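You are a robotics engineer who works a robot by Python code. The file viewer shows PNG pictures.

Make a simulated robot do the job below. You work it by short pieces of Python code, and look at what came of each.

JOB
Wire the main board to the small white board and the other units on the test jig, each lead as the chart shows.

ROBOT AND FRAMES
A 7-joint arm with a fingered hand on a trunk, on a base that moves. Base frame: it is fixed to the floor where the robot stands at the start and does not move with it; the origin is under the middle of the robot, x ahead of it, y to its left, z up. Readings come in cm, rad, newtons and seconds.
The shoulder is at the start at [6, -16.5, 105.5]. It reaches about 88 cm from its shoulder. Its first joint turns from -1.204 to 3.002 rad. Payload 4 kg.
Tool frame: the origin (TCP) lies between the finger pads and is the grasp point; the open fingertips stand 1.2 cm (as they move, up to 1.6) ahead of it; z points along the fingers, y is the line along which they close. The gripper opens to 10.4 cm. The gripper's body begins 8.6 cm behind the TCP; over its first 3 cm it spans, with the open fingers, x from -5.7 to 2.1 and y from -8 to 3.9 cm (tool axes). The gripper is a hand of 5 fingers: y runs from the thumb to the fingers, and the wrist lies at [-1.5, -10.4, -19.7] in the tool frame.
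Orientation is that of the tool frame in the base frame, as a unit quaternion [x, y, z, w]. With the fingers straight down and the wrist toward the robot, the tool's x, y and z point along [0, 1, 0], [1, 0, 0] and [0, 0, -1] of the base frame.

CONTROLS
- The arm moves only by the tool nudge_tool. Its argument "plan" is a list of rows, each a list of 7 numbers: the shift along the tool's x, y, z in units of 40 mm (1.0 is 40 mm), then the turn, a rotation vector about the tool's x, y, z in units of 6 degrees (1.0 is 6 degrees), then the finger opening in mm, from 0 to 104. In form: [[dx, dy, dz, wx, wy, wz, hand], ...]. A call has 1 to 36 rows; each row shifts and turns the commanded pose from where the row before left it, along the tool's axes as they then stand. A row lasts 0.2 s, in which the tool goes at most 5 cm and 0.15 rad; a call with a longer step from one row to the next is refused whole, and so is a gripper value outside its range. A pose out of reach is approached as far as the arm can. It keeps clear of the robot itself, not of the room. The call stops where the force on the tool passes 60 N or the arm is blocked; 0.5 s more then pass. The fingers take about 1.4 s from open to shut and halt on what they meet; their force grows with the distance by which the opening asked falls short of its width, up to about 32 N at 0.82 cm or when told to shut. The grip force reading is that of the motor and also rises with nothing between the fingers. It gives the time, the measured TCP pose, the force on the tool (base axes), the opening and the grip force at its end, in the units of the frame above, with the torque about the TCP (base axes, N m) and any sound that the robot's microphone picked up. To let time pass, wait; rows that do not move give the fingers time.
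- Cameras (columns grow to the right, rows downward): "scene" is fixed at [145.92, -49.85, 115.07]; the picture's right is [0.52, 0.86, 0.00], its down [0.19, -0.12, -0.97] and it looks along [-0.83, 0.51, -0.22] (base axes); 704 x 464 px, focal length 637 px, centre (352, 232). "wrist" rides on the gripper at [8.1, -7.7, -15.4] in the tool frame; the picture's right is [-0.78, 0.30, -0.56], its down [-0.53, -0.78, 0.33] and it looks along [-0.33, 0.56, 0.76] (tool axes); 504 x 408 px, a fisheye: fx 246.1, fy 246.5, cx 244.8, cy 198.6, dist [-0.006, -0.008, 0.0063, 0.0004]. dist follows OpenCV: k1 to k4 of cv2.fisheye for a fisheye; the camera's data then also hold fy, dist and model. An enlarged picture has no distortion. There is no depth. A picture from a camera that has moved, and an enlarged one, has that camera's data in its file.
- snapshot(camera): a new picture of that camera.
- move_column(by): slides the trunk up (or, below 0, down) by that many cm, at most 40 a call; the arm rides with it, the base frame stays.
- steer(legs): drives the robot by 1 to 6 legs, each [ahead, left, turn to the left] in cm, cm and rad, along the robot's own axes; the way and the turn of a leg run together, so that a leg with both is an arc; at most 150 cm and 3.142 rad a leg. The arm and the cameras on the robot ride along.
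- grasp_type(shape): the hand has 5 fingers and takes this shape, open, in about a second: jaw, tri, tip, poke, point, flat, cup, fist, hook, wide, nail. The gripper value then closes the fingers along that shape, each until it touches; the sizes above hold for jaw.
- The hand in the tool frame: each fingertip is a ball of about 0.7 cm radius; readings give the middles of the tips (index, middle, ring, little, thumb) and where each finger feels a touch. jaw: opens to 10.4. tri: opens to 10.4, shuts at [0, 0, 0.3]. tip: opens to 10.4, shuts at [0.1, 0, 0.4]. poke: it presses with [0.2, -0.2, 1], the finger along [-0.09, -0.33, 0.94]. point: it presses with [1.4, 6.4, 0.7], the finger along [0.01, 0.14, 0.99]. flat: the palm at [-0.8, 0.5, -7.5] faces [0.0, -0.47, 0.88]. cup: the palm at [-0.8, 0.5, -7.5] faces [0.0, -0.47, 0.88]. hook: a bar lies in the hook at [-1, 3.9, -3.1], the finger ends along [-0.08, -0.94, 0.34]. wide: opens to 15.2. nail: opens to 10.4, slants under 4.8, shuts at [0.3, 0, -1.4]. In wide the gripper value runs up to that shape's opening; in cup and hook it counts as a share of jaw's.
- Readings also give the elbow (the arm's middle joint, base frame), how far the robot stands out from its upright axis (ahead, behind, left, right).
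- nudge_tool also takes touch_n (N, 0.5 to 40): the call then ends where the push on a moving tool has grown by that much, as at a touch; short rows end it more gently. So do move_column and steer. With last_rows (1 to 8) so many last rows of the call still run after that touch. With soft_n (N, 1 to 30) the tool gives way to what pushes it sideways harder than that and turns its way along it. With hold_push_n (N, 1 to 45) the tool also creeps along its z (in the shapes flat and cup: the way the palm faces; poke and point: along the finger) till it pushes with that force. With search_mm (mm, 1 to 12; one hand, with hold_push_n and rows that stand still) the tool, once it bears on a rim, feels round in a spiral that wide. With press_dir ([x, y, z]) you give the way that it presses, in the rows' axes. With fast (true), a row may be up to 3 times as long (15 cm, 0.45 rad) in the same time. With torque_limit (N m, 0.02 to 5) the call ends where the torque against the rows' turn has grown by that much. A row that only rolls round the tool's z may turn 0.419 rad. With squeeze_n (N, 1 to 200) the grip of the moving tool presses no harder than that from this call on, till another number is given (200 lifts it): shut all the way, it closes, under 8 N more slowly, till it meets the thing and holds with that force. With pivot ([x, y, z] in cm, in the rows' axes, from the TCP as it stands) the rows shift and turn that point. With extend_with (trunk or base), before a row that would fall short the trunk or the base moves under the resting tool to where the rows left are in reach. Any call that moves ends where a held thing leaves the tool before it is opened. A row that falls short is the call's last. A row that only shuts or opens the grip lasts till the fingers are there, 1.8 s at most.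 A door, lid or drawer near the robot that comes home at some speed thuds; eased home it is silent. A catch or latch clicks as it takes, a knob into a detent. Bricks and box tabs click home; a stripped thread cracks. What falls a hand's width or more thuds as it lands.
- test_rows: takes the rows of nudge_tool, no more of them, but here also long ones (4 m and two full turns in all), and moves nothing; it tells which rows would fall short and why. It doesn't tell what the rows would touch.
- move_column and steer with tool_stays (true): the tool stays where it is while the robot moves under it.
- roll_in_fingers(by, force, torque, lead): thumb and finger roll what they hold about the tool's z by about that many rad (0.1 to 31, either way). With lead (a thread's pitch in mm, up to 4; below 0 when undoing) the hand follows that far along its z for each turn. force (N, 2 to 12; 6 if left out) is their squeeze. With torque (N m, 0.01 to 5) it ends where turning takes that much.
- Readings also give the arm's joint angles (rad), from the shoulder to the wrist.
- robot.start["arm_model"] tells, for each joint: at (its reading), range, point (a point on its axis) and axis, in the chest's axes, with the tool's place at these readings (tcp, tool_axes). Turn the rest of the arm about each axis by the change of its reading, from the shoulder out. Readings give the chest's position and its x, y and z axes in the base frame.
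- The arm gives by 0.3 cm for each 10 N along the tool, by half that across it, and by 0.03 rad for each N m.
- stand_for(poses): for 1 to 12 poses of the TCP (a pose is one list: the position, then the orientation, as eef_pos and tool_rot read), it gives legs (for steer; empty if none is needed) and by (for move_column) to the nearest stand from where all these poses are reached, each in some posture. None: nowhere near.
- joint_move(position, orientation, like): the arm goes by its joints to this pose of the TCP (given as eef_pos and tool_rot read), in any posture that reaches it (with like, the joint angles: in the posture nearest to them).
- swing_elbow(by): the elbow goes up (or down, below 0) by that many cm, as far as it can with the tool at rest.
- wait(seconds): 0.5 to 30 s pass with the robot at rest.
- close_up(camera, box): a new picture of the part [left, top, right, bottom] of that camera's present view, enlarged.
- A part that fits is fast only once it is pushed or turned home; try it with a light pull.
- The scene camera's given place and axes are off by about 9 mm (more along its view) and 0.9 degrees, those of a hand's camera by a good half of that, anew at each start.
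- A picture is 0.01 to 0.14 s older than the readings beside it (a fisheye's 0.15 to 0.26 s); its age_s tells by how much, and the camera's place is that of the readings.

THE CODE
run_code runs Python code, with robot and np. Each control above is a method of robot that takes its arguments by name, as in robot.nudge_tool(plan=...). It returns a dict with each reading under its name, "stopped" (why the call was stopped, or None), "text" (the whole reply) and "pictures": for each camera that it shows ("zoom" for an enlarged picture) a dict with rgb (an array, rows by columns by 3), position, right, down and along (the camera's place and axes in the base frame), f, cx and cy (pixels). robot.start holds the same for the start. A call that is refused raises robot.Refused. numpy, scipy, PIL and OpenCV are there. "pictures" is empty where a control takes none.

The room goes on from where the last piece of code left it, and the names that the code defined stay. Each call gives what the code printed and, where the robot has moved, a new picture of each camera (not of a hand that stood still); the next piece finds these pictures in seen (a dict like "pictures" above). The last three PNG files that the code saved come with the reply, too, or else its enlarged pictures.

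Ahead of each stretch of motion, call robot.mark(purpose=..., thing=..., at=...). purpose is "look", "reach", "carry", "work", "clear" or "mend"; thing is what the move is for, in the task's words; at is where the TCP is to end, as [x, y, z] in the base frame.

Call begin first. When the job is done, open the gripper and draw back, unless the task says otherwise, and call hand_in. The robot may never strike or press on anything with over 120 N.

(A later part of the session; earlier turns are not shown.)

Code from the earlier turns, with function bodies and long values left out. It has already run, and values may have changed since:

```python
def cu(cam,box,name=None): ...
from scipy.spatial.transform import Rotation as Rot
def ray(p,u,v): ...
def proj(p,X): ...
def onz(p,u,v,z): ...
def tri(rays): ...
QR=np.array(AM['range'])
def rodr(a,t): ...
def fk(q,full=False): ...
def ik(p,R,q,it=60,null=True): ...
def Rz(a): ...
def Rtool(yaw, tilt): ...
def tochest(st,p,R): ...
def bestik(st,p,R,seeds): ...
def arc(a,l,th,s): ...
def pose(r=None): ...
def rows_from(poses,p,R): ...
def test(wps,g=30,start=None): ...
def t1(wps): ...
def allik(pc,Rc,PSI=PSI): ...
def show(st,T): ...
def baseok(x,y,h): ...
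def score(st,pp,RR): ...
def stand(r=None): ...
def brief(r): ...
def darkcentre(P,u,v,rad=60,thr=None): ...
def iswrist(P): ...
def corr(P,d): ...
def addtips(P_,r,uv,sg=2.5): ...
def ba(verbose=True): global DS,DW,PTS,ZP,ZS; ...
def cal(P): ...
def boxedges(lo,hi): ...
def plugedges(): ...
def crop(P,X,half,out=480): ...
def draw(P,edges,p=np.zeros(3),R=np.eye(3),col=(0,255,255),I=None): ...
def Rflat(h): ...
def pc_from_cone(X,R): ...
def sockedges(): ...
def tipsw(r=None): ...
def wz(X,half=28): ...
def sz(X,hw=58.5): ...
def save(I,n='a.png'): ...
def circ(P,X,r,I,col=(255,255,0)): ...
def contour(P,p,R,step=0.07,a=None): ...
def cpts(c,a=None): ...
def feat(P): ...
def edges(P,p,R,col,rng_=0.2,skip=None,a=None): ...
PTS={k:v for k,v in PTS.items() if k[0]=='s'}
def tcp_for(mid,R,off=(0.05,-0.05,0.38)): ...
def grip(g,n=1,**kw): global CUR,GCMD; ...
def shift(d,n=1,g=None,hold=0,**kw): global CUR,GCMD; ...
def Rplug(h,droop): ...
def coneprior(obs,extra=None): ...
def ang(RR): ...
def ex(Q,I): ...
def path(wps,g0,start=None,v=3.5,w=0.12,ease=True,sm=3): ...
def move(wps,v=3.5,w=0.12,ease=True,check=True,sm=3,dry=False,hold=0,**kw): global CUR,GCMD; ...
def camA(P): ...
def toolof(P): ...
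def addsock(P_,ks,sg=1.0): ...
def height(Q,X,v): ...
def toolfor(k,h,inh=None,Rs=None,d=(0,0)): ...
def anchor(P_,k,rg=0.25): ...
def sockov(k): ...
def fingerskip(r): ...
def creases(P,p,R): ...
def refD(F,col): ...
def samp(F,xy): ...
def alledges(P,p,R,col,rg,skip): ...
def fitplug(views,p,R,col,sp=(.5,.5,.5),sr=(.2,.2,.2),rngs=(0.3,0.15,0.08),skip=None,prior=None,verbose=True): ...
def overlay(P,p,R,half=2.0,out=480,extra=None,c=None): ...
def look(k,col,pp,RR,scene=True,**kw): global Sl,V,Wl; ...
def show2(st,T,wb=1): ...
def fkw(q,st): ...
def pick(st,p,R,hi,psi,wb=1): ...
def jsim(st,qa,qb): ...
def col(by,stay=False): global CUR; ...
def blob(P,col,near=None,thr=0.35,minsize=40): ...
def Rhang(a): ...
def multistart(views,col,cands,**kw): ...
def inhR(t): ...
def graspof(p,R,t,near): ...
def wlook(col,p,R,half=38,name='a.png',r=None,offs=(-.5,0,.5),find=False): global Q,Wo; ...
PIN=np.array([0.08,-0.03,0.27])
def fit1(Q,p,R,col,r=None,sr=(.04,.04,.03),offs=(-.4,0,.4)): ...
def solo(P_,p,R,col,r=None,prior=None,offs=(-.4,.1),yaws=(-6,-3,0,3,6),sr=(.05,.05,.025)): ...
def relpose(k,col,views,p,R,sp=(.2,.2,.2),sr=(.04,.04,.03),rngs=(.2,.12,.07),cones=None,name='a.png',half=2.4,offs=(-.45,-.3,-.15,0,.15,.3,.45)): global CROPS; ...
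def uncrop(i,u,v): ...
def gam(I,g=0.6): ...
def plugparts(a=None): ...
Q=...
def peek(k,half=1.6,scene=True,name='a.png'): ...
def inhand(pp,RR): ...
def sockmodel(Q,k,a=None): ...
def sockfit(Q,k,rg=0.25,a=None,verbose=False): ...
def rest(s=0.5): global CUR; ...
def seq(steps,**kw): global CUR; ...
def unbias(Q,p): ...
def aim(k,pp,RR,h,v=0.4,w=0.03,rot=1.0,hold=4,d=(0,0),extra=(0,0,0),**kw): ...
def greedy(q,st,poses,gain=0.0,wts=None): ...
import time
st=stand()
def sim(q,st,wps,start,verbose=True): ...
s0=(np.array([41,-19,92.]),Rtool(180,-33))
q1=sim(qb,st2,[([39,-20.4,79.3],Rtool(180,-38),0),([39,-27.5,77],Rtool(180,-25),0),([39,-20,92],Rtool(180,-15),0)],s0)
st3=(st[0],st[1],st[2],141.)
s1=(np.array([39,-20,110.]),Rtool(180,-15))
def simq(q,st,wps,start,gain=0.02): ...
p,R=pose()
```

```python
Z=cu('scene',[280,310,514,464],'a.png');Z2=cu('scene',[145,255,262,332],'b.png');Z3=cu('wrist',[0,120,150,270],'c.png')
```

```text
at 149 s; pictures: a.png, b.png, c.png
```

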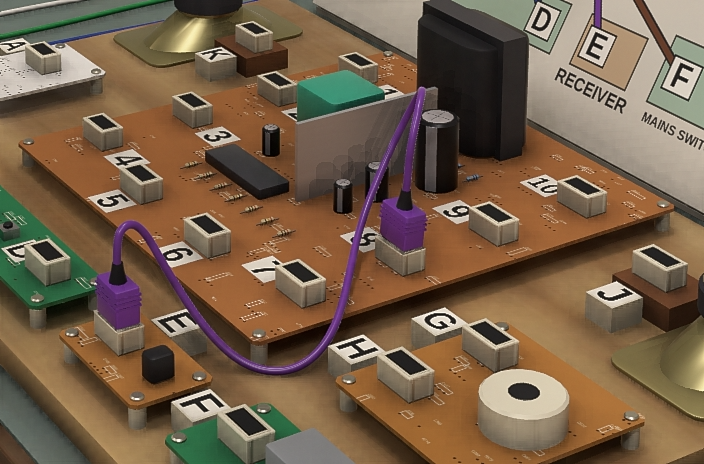

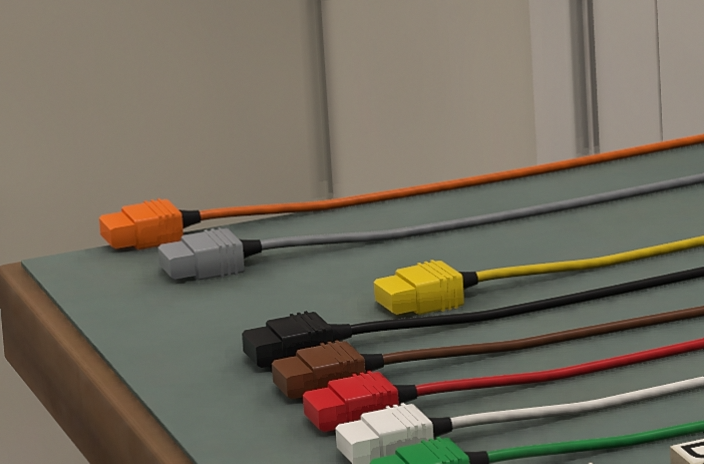

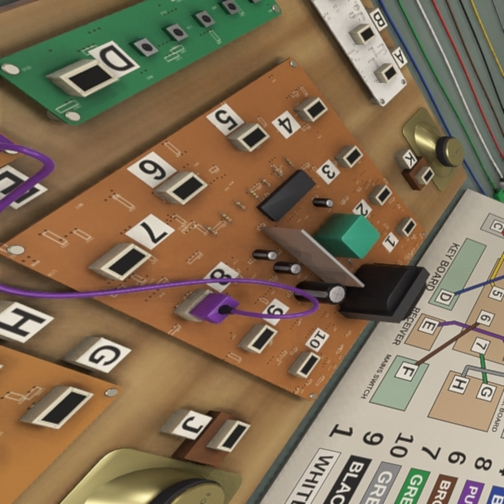

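```python
def flatfit(col,p,views,h=-90,name='a.png',half=2.2):
    R=Rflat(h);p=np.array(p,float)
    pr=lambda a,b:[(a[2]-78.43)/0.02,b[2,2]/0.02,b[2,0]/0.02]
    a,b=multistart(views,col,[(p+[dx,dy,0],R) for dx in(-.3,0,.3) for dy in(-.2,.2)],sp=(.6,.6,.6),sr=(.1,.1,.1),prior=pr)
    print(col,a,ang(b));save(np.hstack([overlay(Q,a,b,half,500) for Q in views]),name);return a,b
Zg=cal(sz([39,-20.4,78.4]))
pg,Rg=flatfit('grey',[39,-20.4,78.43],[Zg])
po,Ro=flatfit('orange',[35.3,-21.1,78.43],[Zg],name='b.png')
```

```text
best inliers 93
grey [ 38.78 -20.28  78.43] droop 1.1 head -0.2 roll -0.5
best inliers 101
orange [ 35.15 -21.02  78.43] droop 1.5 head 1.0 roll -0.0
at 149 s; pictures: a.png, b.png
```

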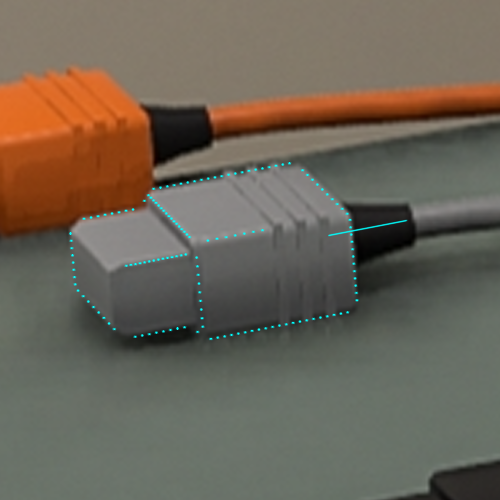

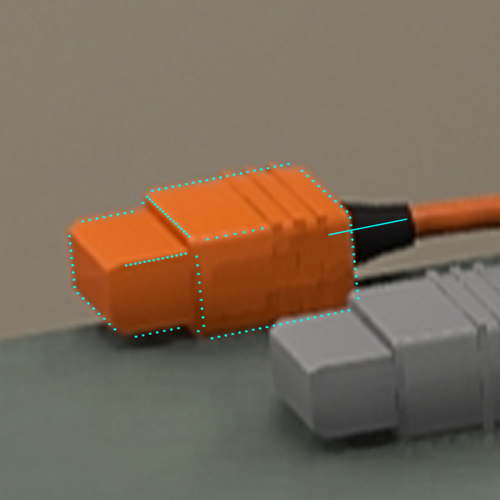

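```python
st=stand();tp=np.array([43,-19,103.]);tR=Rtool(180,-25)
qb,m=pick(st,tp,tR,False,60);print(qb,m)
robot.mark(purpose='reach',thing='grey lead, front plug',at=[38.8,-20.3,79.3])
try:
    CUR=robot.joint_move(position=[float(x) for x in tp],orientation=[float(x) for x in Rot.from_matrix(tR).as_quat()],like=[float(x) for x in qb]);brief(CUR);print(CUR['joint angles'],CUR['elbow'],CUR['chest position'])
except robot.Refused as e:print('refused',e)
```

```text
[ 1.02  0.45 -1.06  1.71 -1.41  1.42  2.84] 0.1660632486440976
t 153.1 pos [43.03, -18.98, 103.02] rot [0.692, -0.688, 0.155, 0.154] F [0.3, 1.0, 0.1] T [0.01, -0.01, -0.01] gap 2.33 grip 0.1 stopped None
[1.019, 0.454, -1.072, 1.724, -1.408, 1.415, 2.84] [79.27, -25.7, 112.63] [50.2, -58.59, 128.06]
at 153 s; pictures: scene, wrist
```

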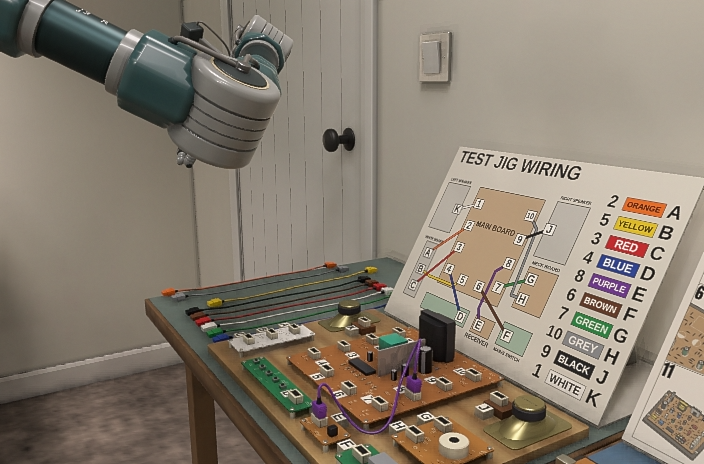

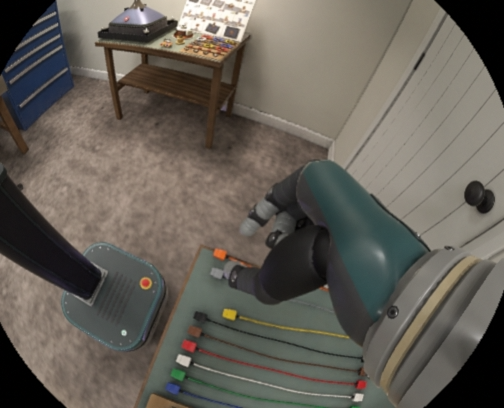

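```python
Rp=Rtool(180,-38)
def pinchxy(pg,Rp,z):
    t=np.array(pg)-Rp@PIN;t[2]=z;return t
move([(pinchxy(pg,Rp,85),Rp,24),(pinchxy(pg,Rp,81.2),Rp,24)],hold=3)
Wg=cal(wz(pg,30));pg,Rg=flatfit('grey',pg,[Wg,Zg],half=3);print(CUR['joint angles'],tipsw())
```

```text
t 155.6 pos [38.66, -20.01, 81.11] rot [-0.668, 0.67, -0.228, -0.23] F [0.0, 0.0, -0.7] T [-0.04, 0.02, 0.04] gap 2.33 grip 0.0 stopped None
    ['mean force: [0.02, -0.25, -0.19]', "joints allow a turn about the tool's z of: [0.349, -0.698]"]
best inliers 135
grey [ 38.81 -20.27  78.43] droop 0.6 head 0.3 roll -0.7
[0.778, 0.192, -1.216, 1.079, -1.415, 1.302, 2.4] (array([ 36.77, -20.21,  80.78]), array([ 40.6 , -20.17,  81.01]))
at 156 s; pictures: scene, wrist, a.png
```

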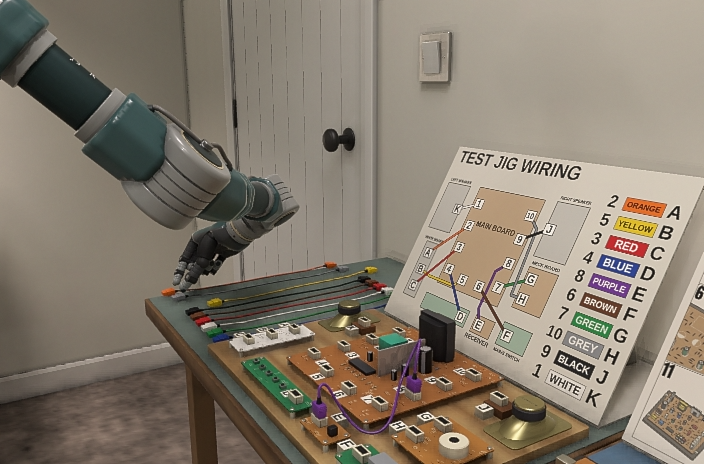

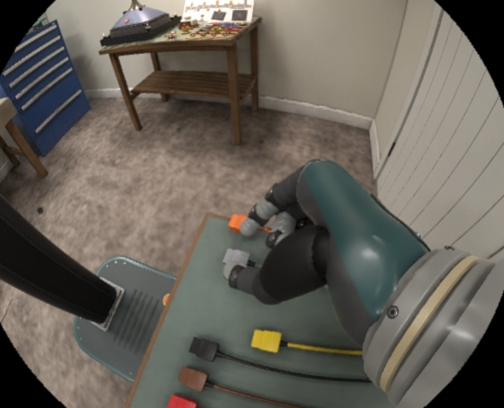

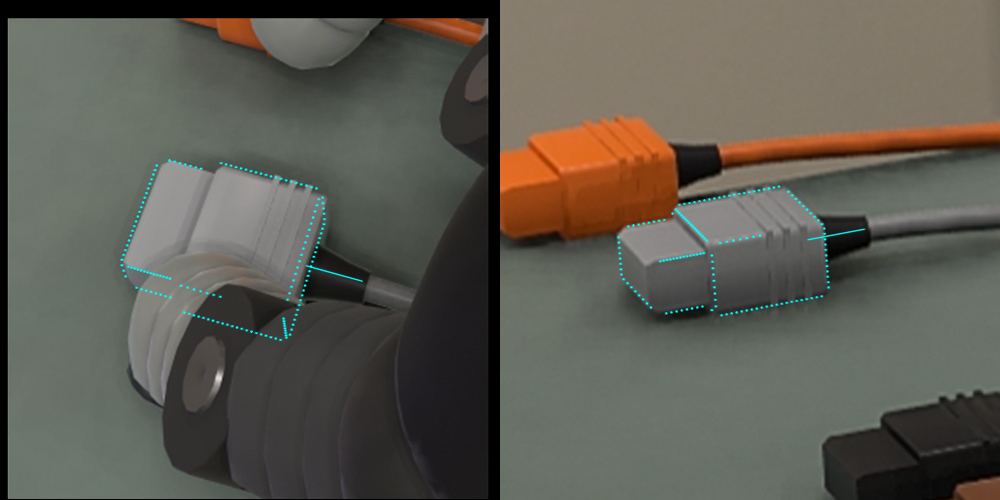

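```python
p,R=pose();t=pinchxy(pg,Rp,79.15)
move([(np.r_[t[:2],80.2],Rp,24),(t,Rp,24)],v=0.5,ease=False,check=False,touch_n=2.5)
p,R=pose()
if abs(p[2]-79.25)<0.25:
    grip(0,squeeze_n=12);print(CUR['fingertips'])
    save(gam(crop(cal(wz(pg,30)),pg,3,500)['rgb'],.8))
```

```text
t 158.0 pos [38.83, -19.77, 79.15] rot [-0.668, 0.67, -0.228, -0.229] F [-0.7, -0.7, 0.5] T [0.03, -0.04, 0.0] gap 2.33 grip 0.2 stopped stopped in row 4: the force on the tool changed by as much as was asked; the commanded pose now lies on the row's line, as far along as the tool got
    ['touch: [[-0.45, 2.11, 1.19], -, -, -, [-0.54, -2.16, 1.11]]', "joints allow a turn about the tool's z of: [0.349, -0.524]", "stopped in row 4: the force on the tool changed by as much as was asked; the commanded pose now lies on the row's line, as far along as the tool got"]
t 159.5 pos [38.91, -19.94, 79.15] rot [-0.668, 0.67, -0.228, -0.229] F [-0.1, 0.3, 0.5] T [0.0, -0.02, -0.01] gap 1.34 grip 4.9 stopped None
    ['mean force: [0.6, 0.33, 1.44]', 'touch: [[0.11, 0.68, 0.38], -, -, -, [0.06, -0.88, 0.33]]', "joints allow a turn about the tool's z of: [0.349, -0.524]"]
[[0.12, 1.18, 0.41], [-0.93, -0.36, -5.29], [-2.47, -0.61, -6.14], [-3.51, -0.79, -6.65], [0.18, -1.52, 0.3]]
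at 159 s; pictures: scene, wrist, a.png
```

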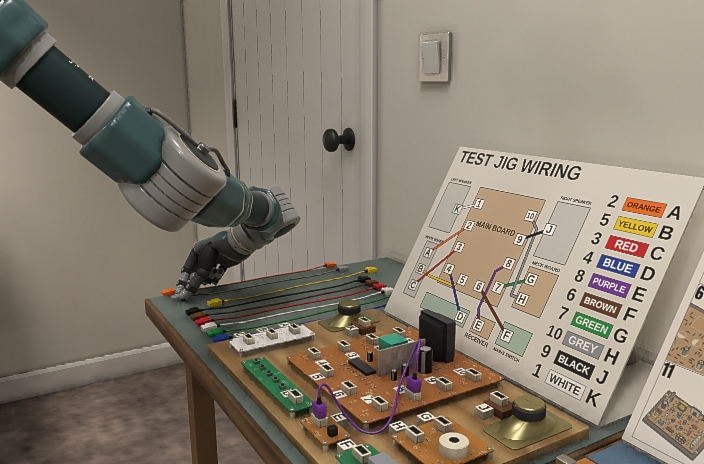

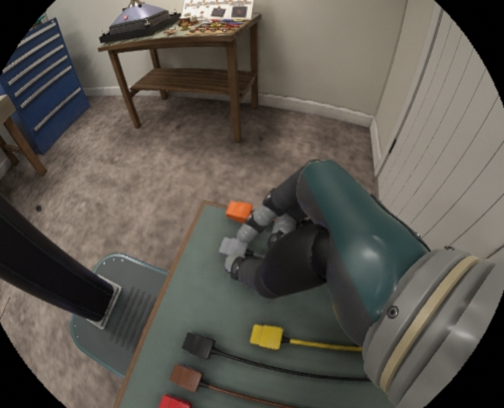

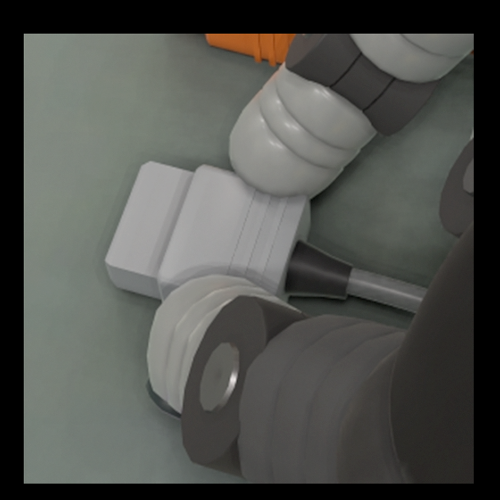

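```python
def toedge(pg,x=None,y=-27.5,z=77.9,tilt=-28,lift=1.0):
    p,R=pose();o=R.T@(np.array(pg)-p);Re=Rtool(180,tilt);x=pg[0] if x is None else x
    e=np.array([x,y,z]);Rm=Rtool(180,-35)
    move([(p+[0,0,lift],R,0),(np.array([x,-25.8,78.43+lift*.8])-Rm@o,Rm,0),(e-Re@o,Re,0)],v=1.3,hold=2,sm=2)
    return e,Re@R.T@Rflat(-90)
robot.mark(purpose='carry',thing='grey lead, front plug, to the table edge for a square grip',at=[38.9,-27.3,78.6])
e,Re_=toedge(pg)
a,b,o_,Ri_=wlook('grey',e,Re_)
```

```text
t 161.6 pos [38.82, -27.43, 78.92] rot [0.686, -0.685, 0.173, 0.173] F [-0.6, -0.6, -0.8] T [0.0, 0.01, -0.01] gap 1.3 grip 5.1 stopped None
    ['mean force: [-0.46, -0.14, -0.05]', 'touch: [[0.06, 0.79, 0.34], -, -, -, [0.13, -0.9, 0.25]]', "joints allow a turn about the tool's z of: [0.698, -5.76]"]
best inliers 79
[ 38.98 -27.64  77.94] droop 3.1 head 2.2 roll 3.5 in tool [-0.1  -0.11  1.03] axes x [-0.   -1.   -0.07] z [ 0.85 -0.04  0.52]
at 162 s; pictures: scene, wrist, a.png
```

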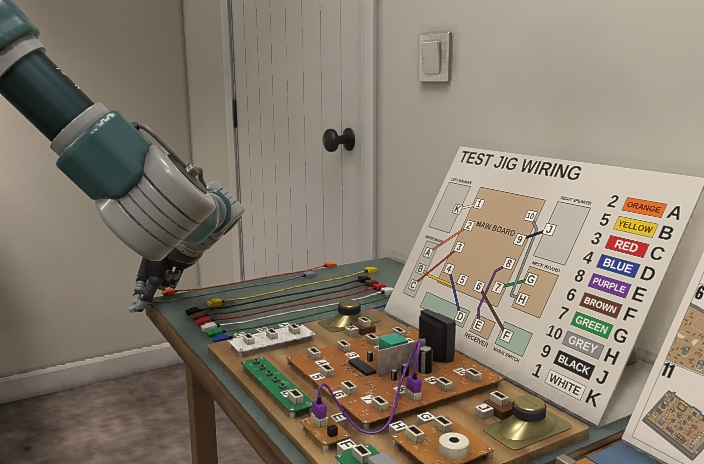

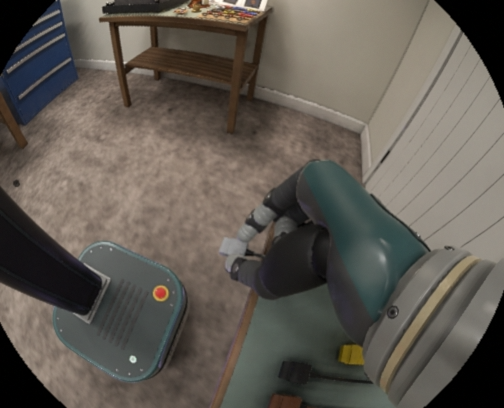

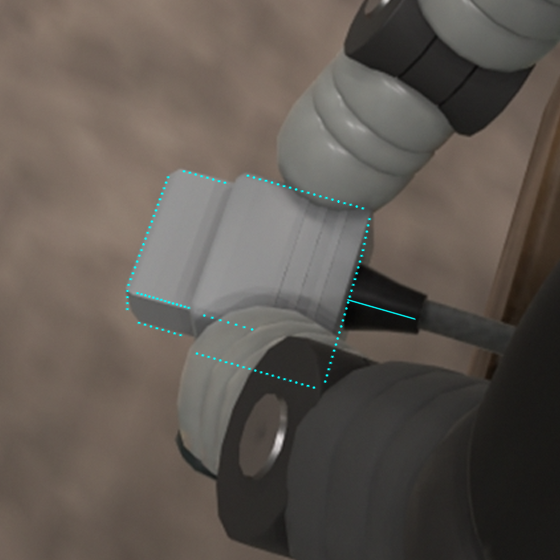

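```python
robot.mark(purpose='reach',thing='grey lead, front plug, square grip',at=[38.9,-27.3,77.8])
grip(26,n=1);rest(0.5)
a,b,o_,Ri_=wlook('grey',a+[0,0,-.2],Rplug(-90,18))
Zs=cal(sz(a));a2,b2=multistart([Q,Zs],'grey',[(a+[dx,0,0],b) for dx in(-.2,0,.2)],skip=fingerskip(CUR));print(a2,ang(b2));save(np.hstack([overlay(V_,a2,b2,2.8,500) for V_ in(Q,Zs)]),'b.png')
```

```text
t 163.1 pos [38.79, -27.43, 78.95] rot [0.687, -0.684, 0.173, 0.173] F [0.3, -0.5, -1.0] T [0.04, 0.01, 0.01] gap 2.52 grip 0.0 stopped None
    ['mean force: [0.02, 0.09, -0.04]', "joints allow a turn about the tool's z of: [0.698, -5.76]"]
t 163.6 pos [38.79, -27.43, 78.95] rot [0.687, -0.684, 0.173, 0.173] F [0.8, -0.4, 0.0] T [-0.04, -0.02, 0.01] gap 2.52 grip 0.1 stopped None
    ['mean force: [-0.3, -0.03, 0.05]']
best inliers 96
[ 39.08 -27.51  77.68] droop 20.3 head 0.1 roll 0.5 in tool [-0.35 -0.23  1.22] axes x [ 0.01 -1.   -0.01] z [ 0.66 -0.    0.75]
best inliers 136
[ 38.94 -27.53  77.36] droop 19.2 head 1.6 roll -1.6
at 164 s; pictures: scene, wrist, a.png, b.png
```

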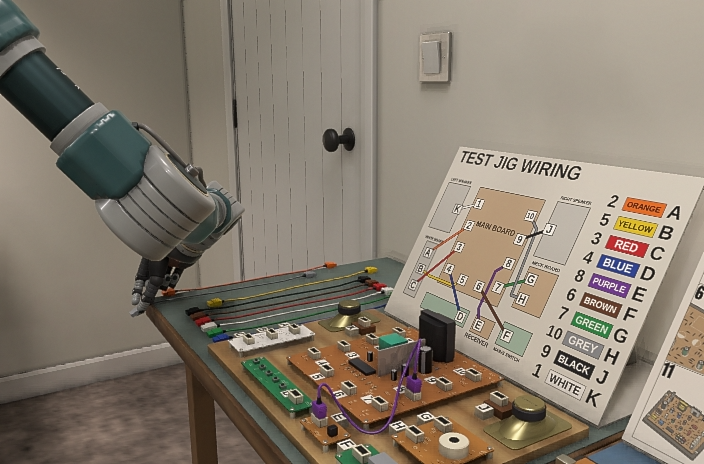

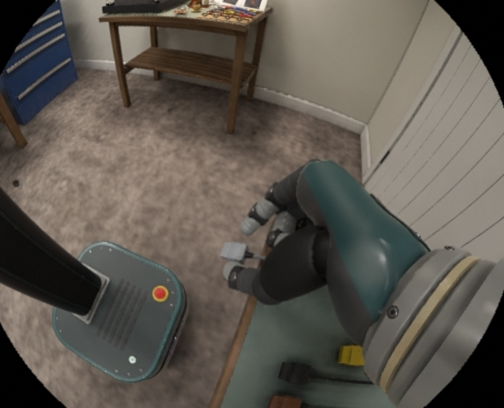

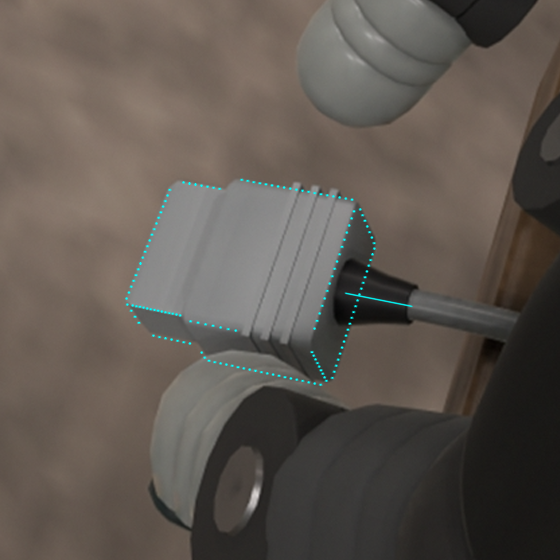

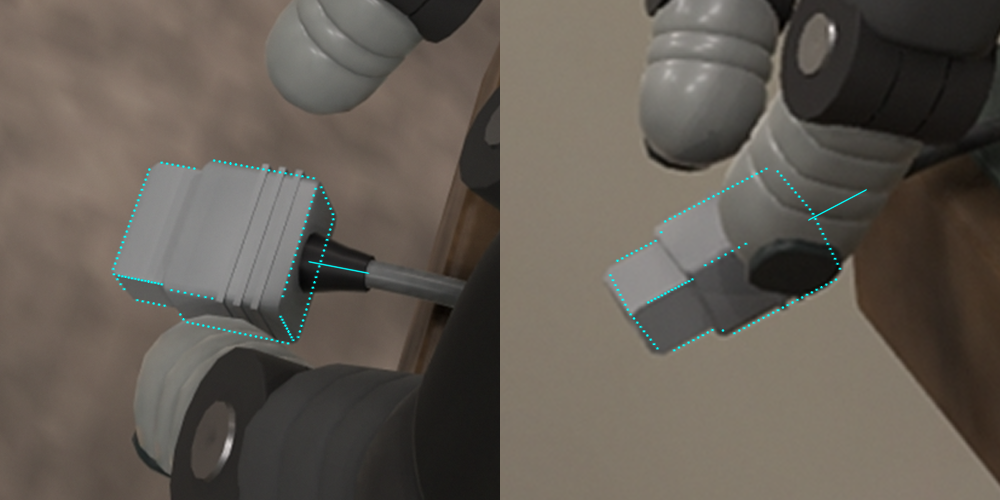

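```python
pl=np.array([38.95,-27.53,77.42]);Rl=Rplug(-90,19.5)
gp,gR,Rl=graspof(pl,Rl,43,pose()[1]);print(gp)
move([(gp,gR,26)],v=0.7,ease=False,hold=4,check=False)
a,b,o_,Ri_=wlook('grey',pl,Rl,offs=(-.3,0,.3));Zs=cal(sz(pl));save(np.hstack([overlay(V_,pl,Rl,2.8,500) for V_ in(Q,Zs)]),'b.png');print(CUR['fingertips'])
```

```text
[ 38.92 -27.33  77.62]
t 164.9 pos [39.06, -27.3, 77.41] rot [-0.684, 0.689, -0.17, -0.169] F [0.4, 0.6, 0.3] T [-0.02, 0.0, -0.01] gap 2.52 grip 0.1 stopped None
    ['mean force: [-0.02, 0.12, -0.11]', "joints allow a turn about the tool's z of: [0.349, -5.76]"]
best inliers 120
[ 38.99 -27.69  77.51] droop 20.3 head 0.9 roll 0.0 in tool [ 0.35 -0.04  0.23] axes x [-0.02 -1.   -0.01] z [ 0.67 -0.02  0.74]
[[-0.01, 2.01, 0.39], [-0.74, -0.32, -4.69], [-2.52, -0.7, -5.46], [-3.72, -0.84, -6.15], [0.02, -2.12, 0.28]]
at 165 s; pictures: scene, wrist, a.png, b.png
```

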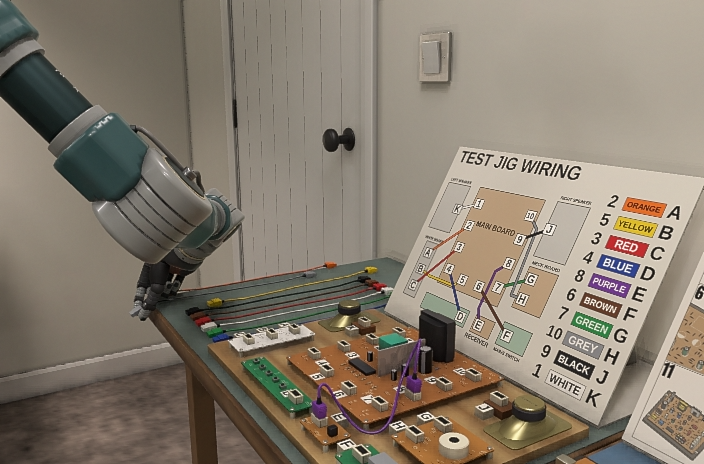

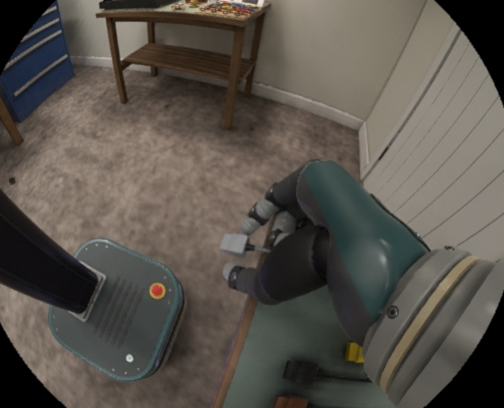

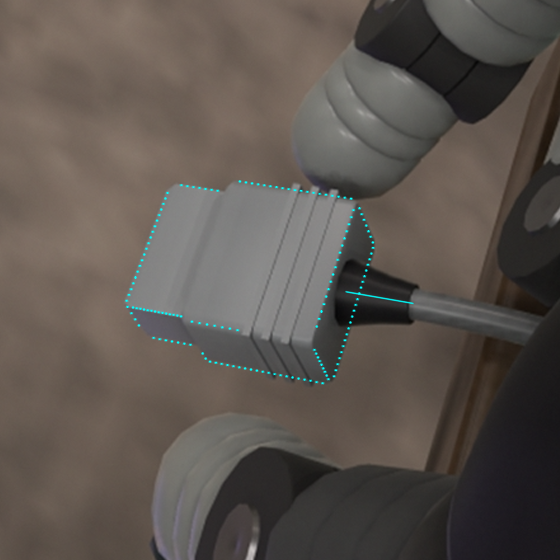

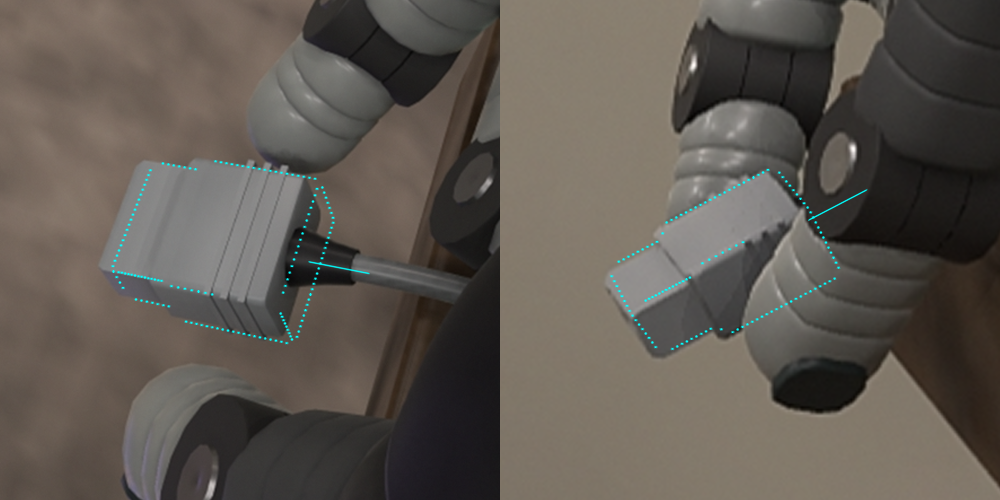

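```python
p,R=pose()
shift(R@np.array([0.25,0,0.02]),n=1,hold=2)
grip(0,squeeze_n=7);grip(0,n=3,squeeze_n=18)
p,R=pose();a,b,o_,Ri_=wlook('grey',p+R@PIN,R@inhR(43),offs=(-.3,0,.3));print(CUR['fingertips'])
Zs=cal(sz(pl));save(np.hstack([overlay(V_,a,b,2.8,500) for V_ in(Q,Zs)]),'b.png')
```

```text
t 165.6 pos [38.94, -27.43, 77.59] rot [-0.684, 0.689, -0.17, -0.169] F [0.4, 0.0, 0.3] T [0.02, 0.02, 0.01] gap 2.52 grip 0.1 stopped None
    ['mean force: [0.12, -0.05, -0.18]', "joints allow a turn about the tool's z of: [0.349, -5.76]"]
t 166.9 pos [38.93, -27.43, 77.59] rot [-0.684, 0.689, -0.17, -0.169] F [-0.1, -0.2, -0.1] T [-0.02, -0.05, 0.02] gap 1.11 grip 6.8 stopped None
    ['mean force: [0.01, 0.02, 0.06]', 'touch: [[0.01, 0.79, 0.33], -, -, -, [-0.03, -0.92, 0.32]]', "joints allow a turn about the tool's z of: [0.349, -5.76]"]
t 167.7 pos [38.93, -27.42, 77.59] rot [-0.684, 0.689, -0.17, -0.169] F [0.4, 0.0, -0.2] T [0.05, 0.01, -0.03] gap 0.86 grip 18.4 stopped None
    ['mean force: [0.27, -0.24, -0.29]', 'touch: [[0.05, 0.81, 0.4], -, -, -, [0.16, -0.9, 0.28]]', "joints allow a turn about the tool's z of: [0.349, -5.76]"]
best inliers 84
[ 39.2  -27.73  77.53] droop 19.0 head 2.9 roll 1.0 in tool [ 0.14 -0.17  0.2 ] axes x [-0.04 -1.   -0.04] z [ 0.68 -0.06  0.73]
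[[0.05, 1.16, 0.37], [-0.77, -0.37, -5.81], [-2.55, -0.59, -6.38], [-3.64, -0.46, -7.02], [-0.02, -1.32, 0.31]]
at 168 s; pictures: scene, wrist, a.png, b.png
```

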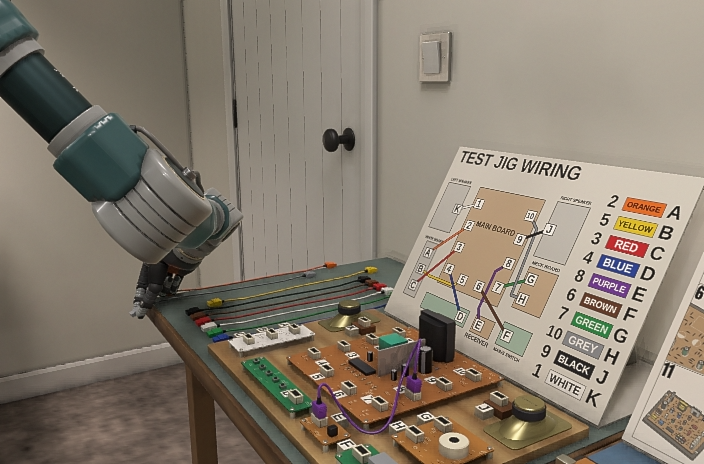

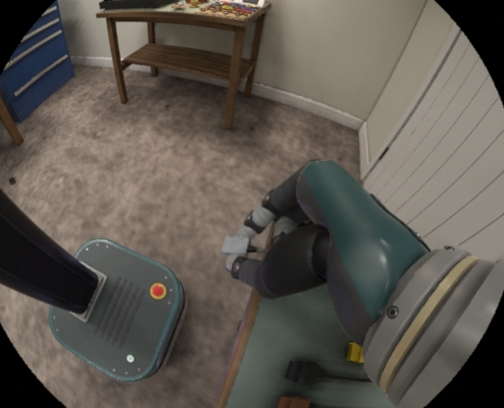

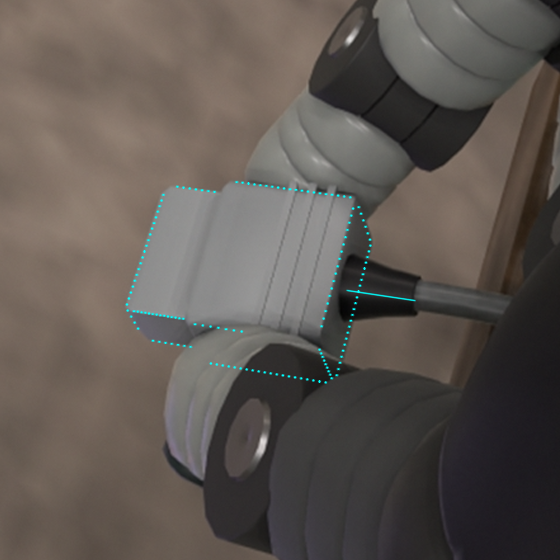

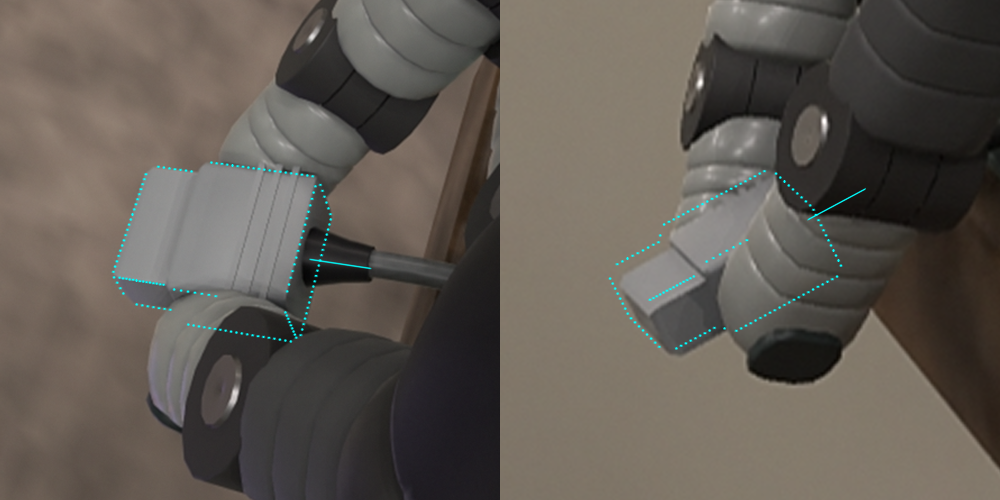

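```python
INH=(np.array([0.09,-0.06,0.30]),Ri_)
Wf=cal(cu('wrist',[205,140,345,280],'a.png'));Sf=cal(cu('scene',[105,235,235,321],'b.png'));Sj=cal(cu('scene',[390,300,507,400],'c.png'));rF=CUR
print([k for k in PTS if not k.startswith('s')])
```

```text
['fblue', 'fgreen', 'forange', 'fpurple', 'fred', 'fyellow', 'rorange', 'rpurple', 'rred', 'ryellow']
at 168 s; pictures: a.png, b.png, c.png
```

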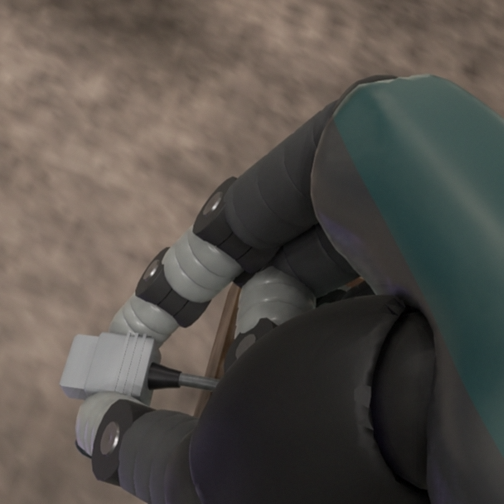

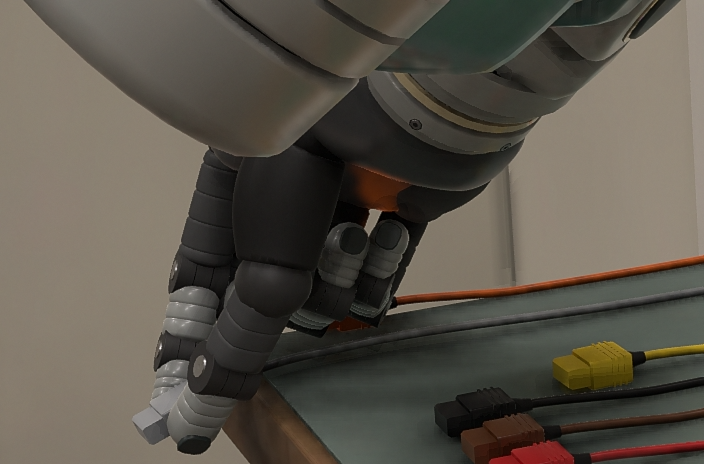

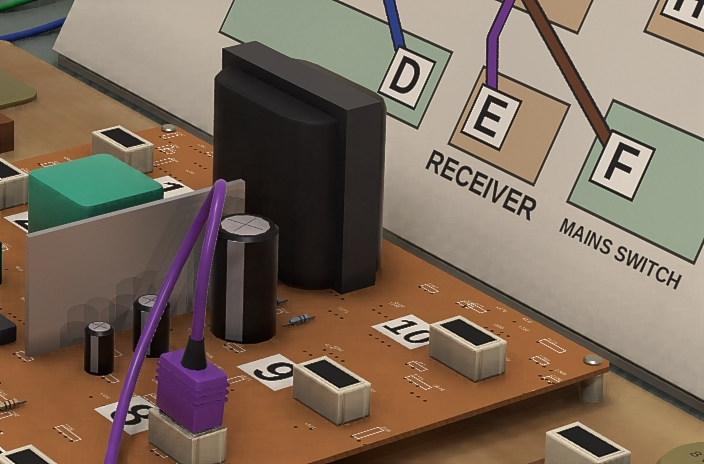

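```python
p,R=pose()
for n,w_,s_ in (('idx dip',(152,272),(158,350)),('idx pip',(212,206),(173,272)),('thumb ip',(111,441),(198,366))):
    X=tri([ray(Wf,*w_),ray(Sf,*s_)]);X=X[0] if isinstance(X,tuple) else X
    t_=R.T@(X-p);Pt,Rt=toolfor('10',-0.69);print(n,t_,'at socket 10:',Pt+Rt@t_)
def hgt(P,X,u,v):
    o,d=ray(P,u,v);s=((X[:2]-o[:2])@d[:2])/(d[:2]@d[:2]);return (o+d*s)[2]
c_=onz(Sj,245,331,80.15);print('cap',c_,hgt(Sj,c_,247,226),'r',np.linalg.norm(onz(Sj,278,331,80.15)-c_))
for u,v,u2,v2 in((343,291,346,108),(378,283,386,98)):
    c_=onz(Sj,u,v,80.15);print('trafo',c_,hgt(Sj,c_,u2,v2))
```

```text
idx dip [ 0.91  1.88 -0.87] at socket 10: [90.36 -1.35 82.13]
idx pip [ 1.22  2.7  -3.24] at socket 10: [89.62 -3.19 83.68]
thumb ip [ 0.95 -2.59 -1.69] at socket 10: [94.84 -1.96 82.44]
cap [87.75 -3.74 80.15] 83.16818519854587 r 0.8819027497612554
trafo [87.18  0.08 80.15] 85.51270281120541
trafo [87.28  1.23 80.15] 85.60623750075102
at 168 s; pictures: none, as the robot has not moved
```

```python
p,R=pose();st=stand();q=np.array(CUR['joint angles'])
wps=[(p+[0,0,3],R,0),([39,-21,95],Rtool(180,-18),0),([39.5,-13,110],Rtool(180,-8),0),([47,-14,114],Rtool(180,0),0),([72,-18,114],Rtool(180,22),0),([94,-24,113],Rtool(180,36),0),([97.5,-34,109],Rtool(180,43),0),([97,-33,97],Rtool(180,43),0)]
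qe,m,ms,Q_=simq(q,st,wps,(p,R));print(qe,m,ms,Q_[:,1].max())
robot.mark(purpose='carry',thing='grey lead, first plug, to socket 10',at=[92.3,-0.3,82.6])
if m>0.05 and ms<0.3:
    move(wps[:4],v=3.0,sm=4);print(CUR['joint angles'])
```

```text
[ 1.42  2.15 -2.02  1.79 -0.46  0.97  0.25] 0.15707568168333585 0.19676621031294195 2.2764405462946327
t 171.8 pos [47.03, -14.16, 114.17] rot [0.708, -0.707, 0.0, -0.002] F [0.1, -0.1, -0.6] T [-0.02, 0.05, 0.0] gap 0.85 grip 18.0 stopped None
    ['touch: [[0.1, 0.82, 0.39], -, -, -, [0.13, -0.81, 0.32]]', "joints allow a turn about the tool's z of: [0.175, -5.76]"]
[1.25, 0.574, -0.979, 1.911, -1.508, 1.429, 2.833]
at 172 s; pictures: scene, wrist
```

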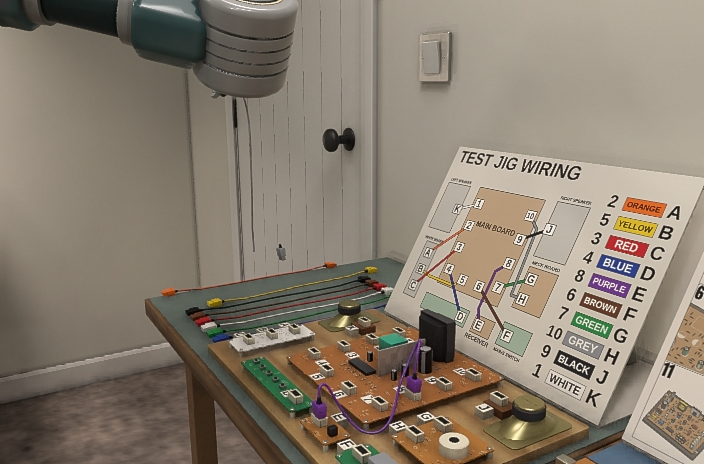

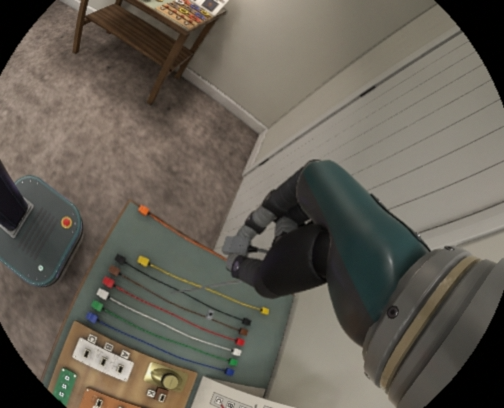

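```python
time.sleep(1.0)
Z=cu('scene',[150,80,450,278],'a.png');Z=cu('wrist',[130,220,290,380],'b.png')
```

```text
at 175 s; pictures: a.png, b.png
```

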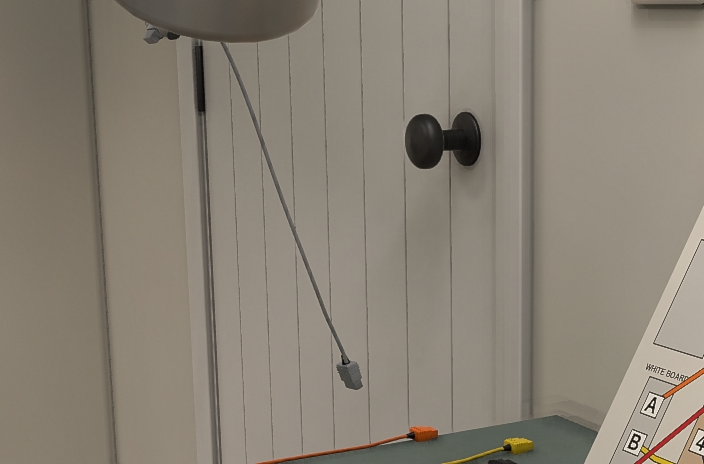

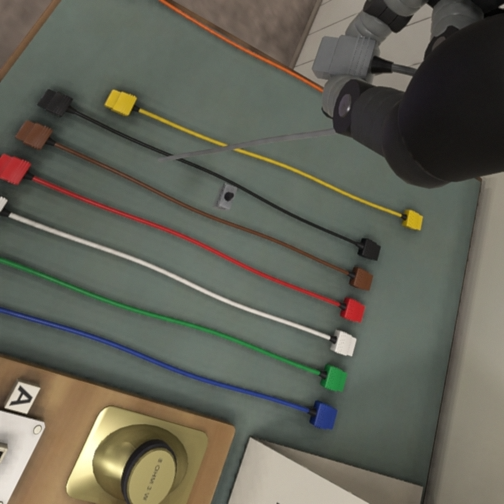

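```python
p,R=pose();st=stand();q=np.array(CUR['joint angles'])
wps=[([70,-19,115],Rtool(180,20),0),([90,-26,114],Rtool(180,34),0),([97,-35,110],Rtool(180,41),0),([97,-35,98],Rtool(180,43),0)]
for g_ in (0,.02,.05):
    qe,m,ms,Q_=simq(q,st,wps,(p,R),g_);print(qe,m,ms,Q_[:,1].max())
    print('   ',simq(qe,st,[([96,-8,89],Rtool(180,43),0),([92.3,-.3,82],Rtool(180,43),0)],(np.array(wps[-1][0],float),wps[-1][1]),g_)[:3])
qe,m,ms,Q_=simq(q,st,wps,(p,R))
if m>0.05 and ms<0.3:
    move(wps,v=3.0,sm=5);print(CUR['joint angles'])
```

```text
[ 1.47  2.24 -2.    1.83 -0.53  1.03  0.3 ] 0.1847743041426675 0.2336993699323131 2.322620069600152
    (array([ 1.22,  0.98, -2.23,  0.85,  0.38,  0.87, -0.02]), np.float64(0.2096262086828844), np.float64(0.15259723527678834))
[ 1.45  2.24 -2.    1.83 -0.52  1.02  0.29] 0.18542860866649002 0.22092882488125265 2.3235499587406006
    (array([ 1.11,  1.01, -1.98,  0.85,  0.16,  0.85,  0.07]), np.float64(0.36108906481656655), np.float64(0.11405658054262968))
[ 1.41  2.22 -1.99  1.83 -0.48  1.01  0.26] 0.18647529148048925 0.20701307412314685 2.323944458927975
    (array([ 0.98,  1.03, -1.7 ,  0.85, -0.07,  0.84,  0.18]), np.float64(0.37597700575538084), np.float64(0.11406540544677835))
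t 183.8 pos [96.96, -35.01, 97.8] rot [0.659, -0.657, -0.259, -0.259] F [-0.2, 0.1, -0.4] T [0.01, 0.01, -0.04] gap 0.88 grip 18.0 stopped None
    ['touch: [[0.07, 0.65, 0.4], -, -, -, [0.07, -0.92, 0.32]]', "joints allow a turn about the tool's z of: [3.142, -2.618]"]
[1.433, 2.225, -1.988, 1.836, -0.508, 1.009, 0.286]
at 184 s; pictures: scene, wrist
```

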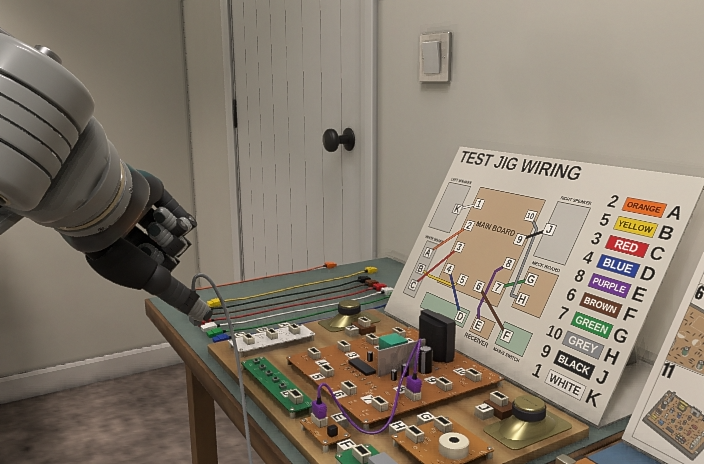

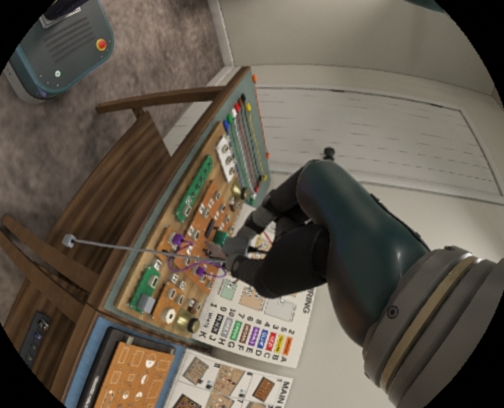

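```python
Pt,Rt=toolfor('10',1.0,inh=(INH[0],inhR(42.5)));print(Pt)
move([([99.5,-30,97],Rt,0),([96,-19,95],Rt,0),([93.2,-8,91],Rt,0),(Pt+[0,-1.5,3],Rt,0)],v=2.2,sm=4,hold=3);print(CUR['joint angles'])
Z=cu('scene',[260,290,524,464],'a.png');Z=cu('wrist',[140,150,320,330],'b.png')
```

```text
[92.22 -0.1  83.7 ]
t 191.8 pos [92.19, -1.31, 86.8] rot [-0.657, 0.66, 0.26, 0.257] F [-0.1, -1.0, 0.6] T [-0.01, -0.02, 0.02] gap 0.88 grip 18.1 stopped None
    ['mean force: [0.14, -0.19, -0.15]', 'touch: [[0.09, 0.66, 0.32], -, -, -, [0.05, -0.95, 0.36]]', "joints allow a turn about the tool's z of: [2.618, -3.142]"]
[1.281, 1.152, -2.04, 1.077, 0.052, 0.763, 0.173]
at 192 s; pictures: scene, wrist, a.png, b.png
```

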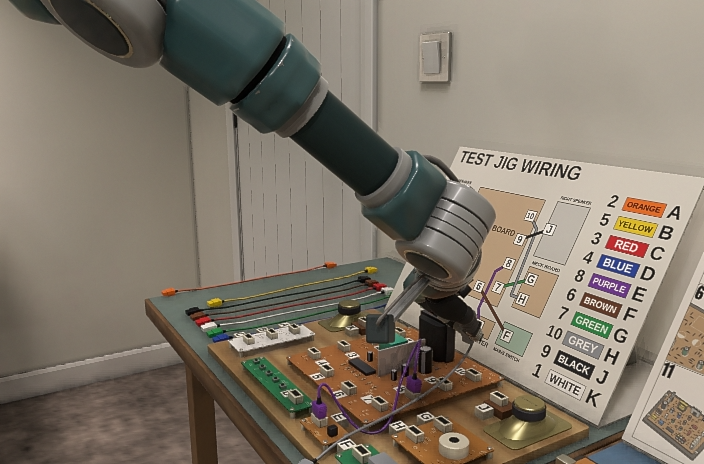

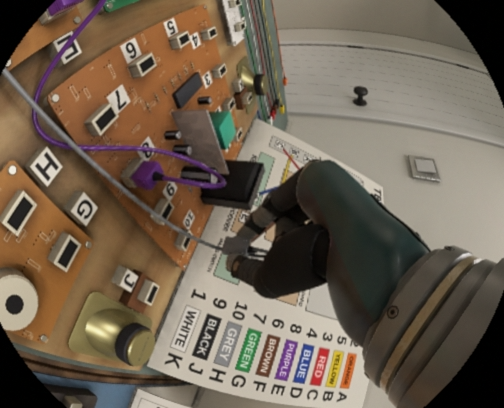

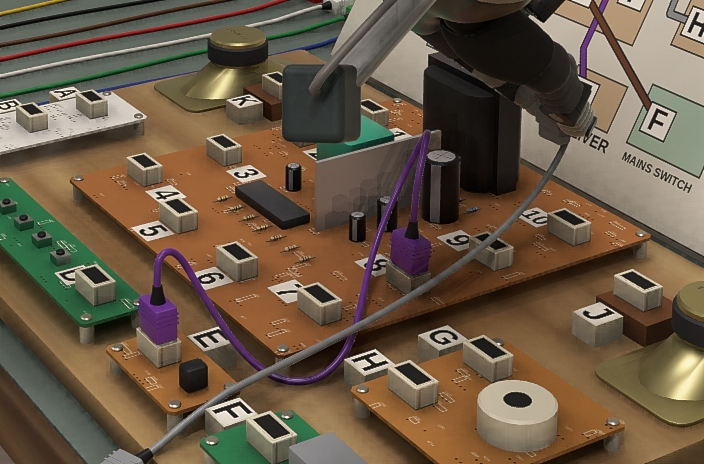

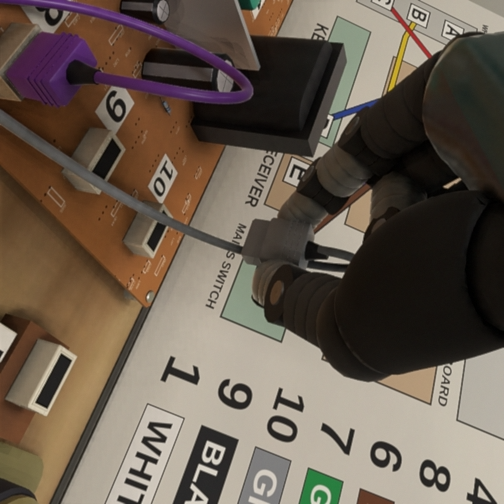

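```python
Sa=cal(cu('scene',[420,300,537,417],'a.png'));Wa=cal(cu('wrist',[165,205,275,315],'b.png'));Sb=cal(cu('scene',[265,400,362,464],'c.png'))
def corddist(P,pts,Q,qpts):
    # for rays of pts in P, the 3D point whose projection lies on the polyline qpts of Q
    qp=np.array(qpts,float);qq=np.vstack([np.linspace(qp[i],qp[i+1],60) for i in range(len(qp)-1)]);out=[]
    for u,v in pts:
        o,d=ray(P,u,v);X=o+d*np.linspace(5,130,2500)[:,None];ok=(X-Q['position'])@Q['along']>1;X=X[ok];uv=proj(Q,X);D=np.linalg.norm(uv[:,None]-qq[None],axis=2).min(1);j=D.argmin();out.append(np.r_[X[j],D[j]])
    return np.array(out)
Sx=cal(cu('scene',[260,290,524,464]));Wx=cal(seen['wrist'])
print(corddist(Sx,[(563,150),(545,185),(520,213),(480,248),(440,275),(360,325),(280,365),(220,400)],Wx,[(5,72),(40,110),(80,150),(120,187),(150,211),(185,232),(210,244),(230,252),(250,256)]))
```

```text
[[ 92.67  -0.85  84.66   0.17]
 [ 92.77  -1.91  83.27   0.11]
 [ 93.17  -3.64  82.53   0.07]
 [ 93.67  -6.22  81.75   0.13]
 [ 94.08  -8.65  81.34   0.17]
 [ 94.62 -13.08  80.58   0.19]
 [ 95.34 -17.34  80.45   0.04]
 [ 95.08 -19.89  79.61  11.74]]
at 192 s; pictures: a.png, b.png, c.png
```

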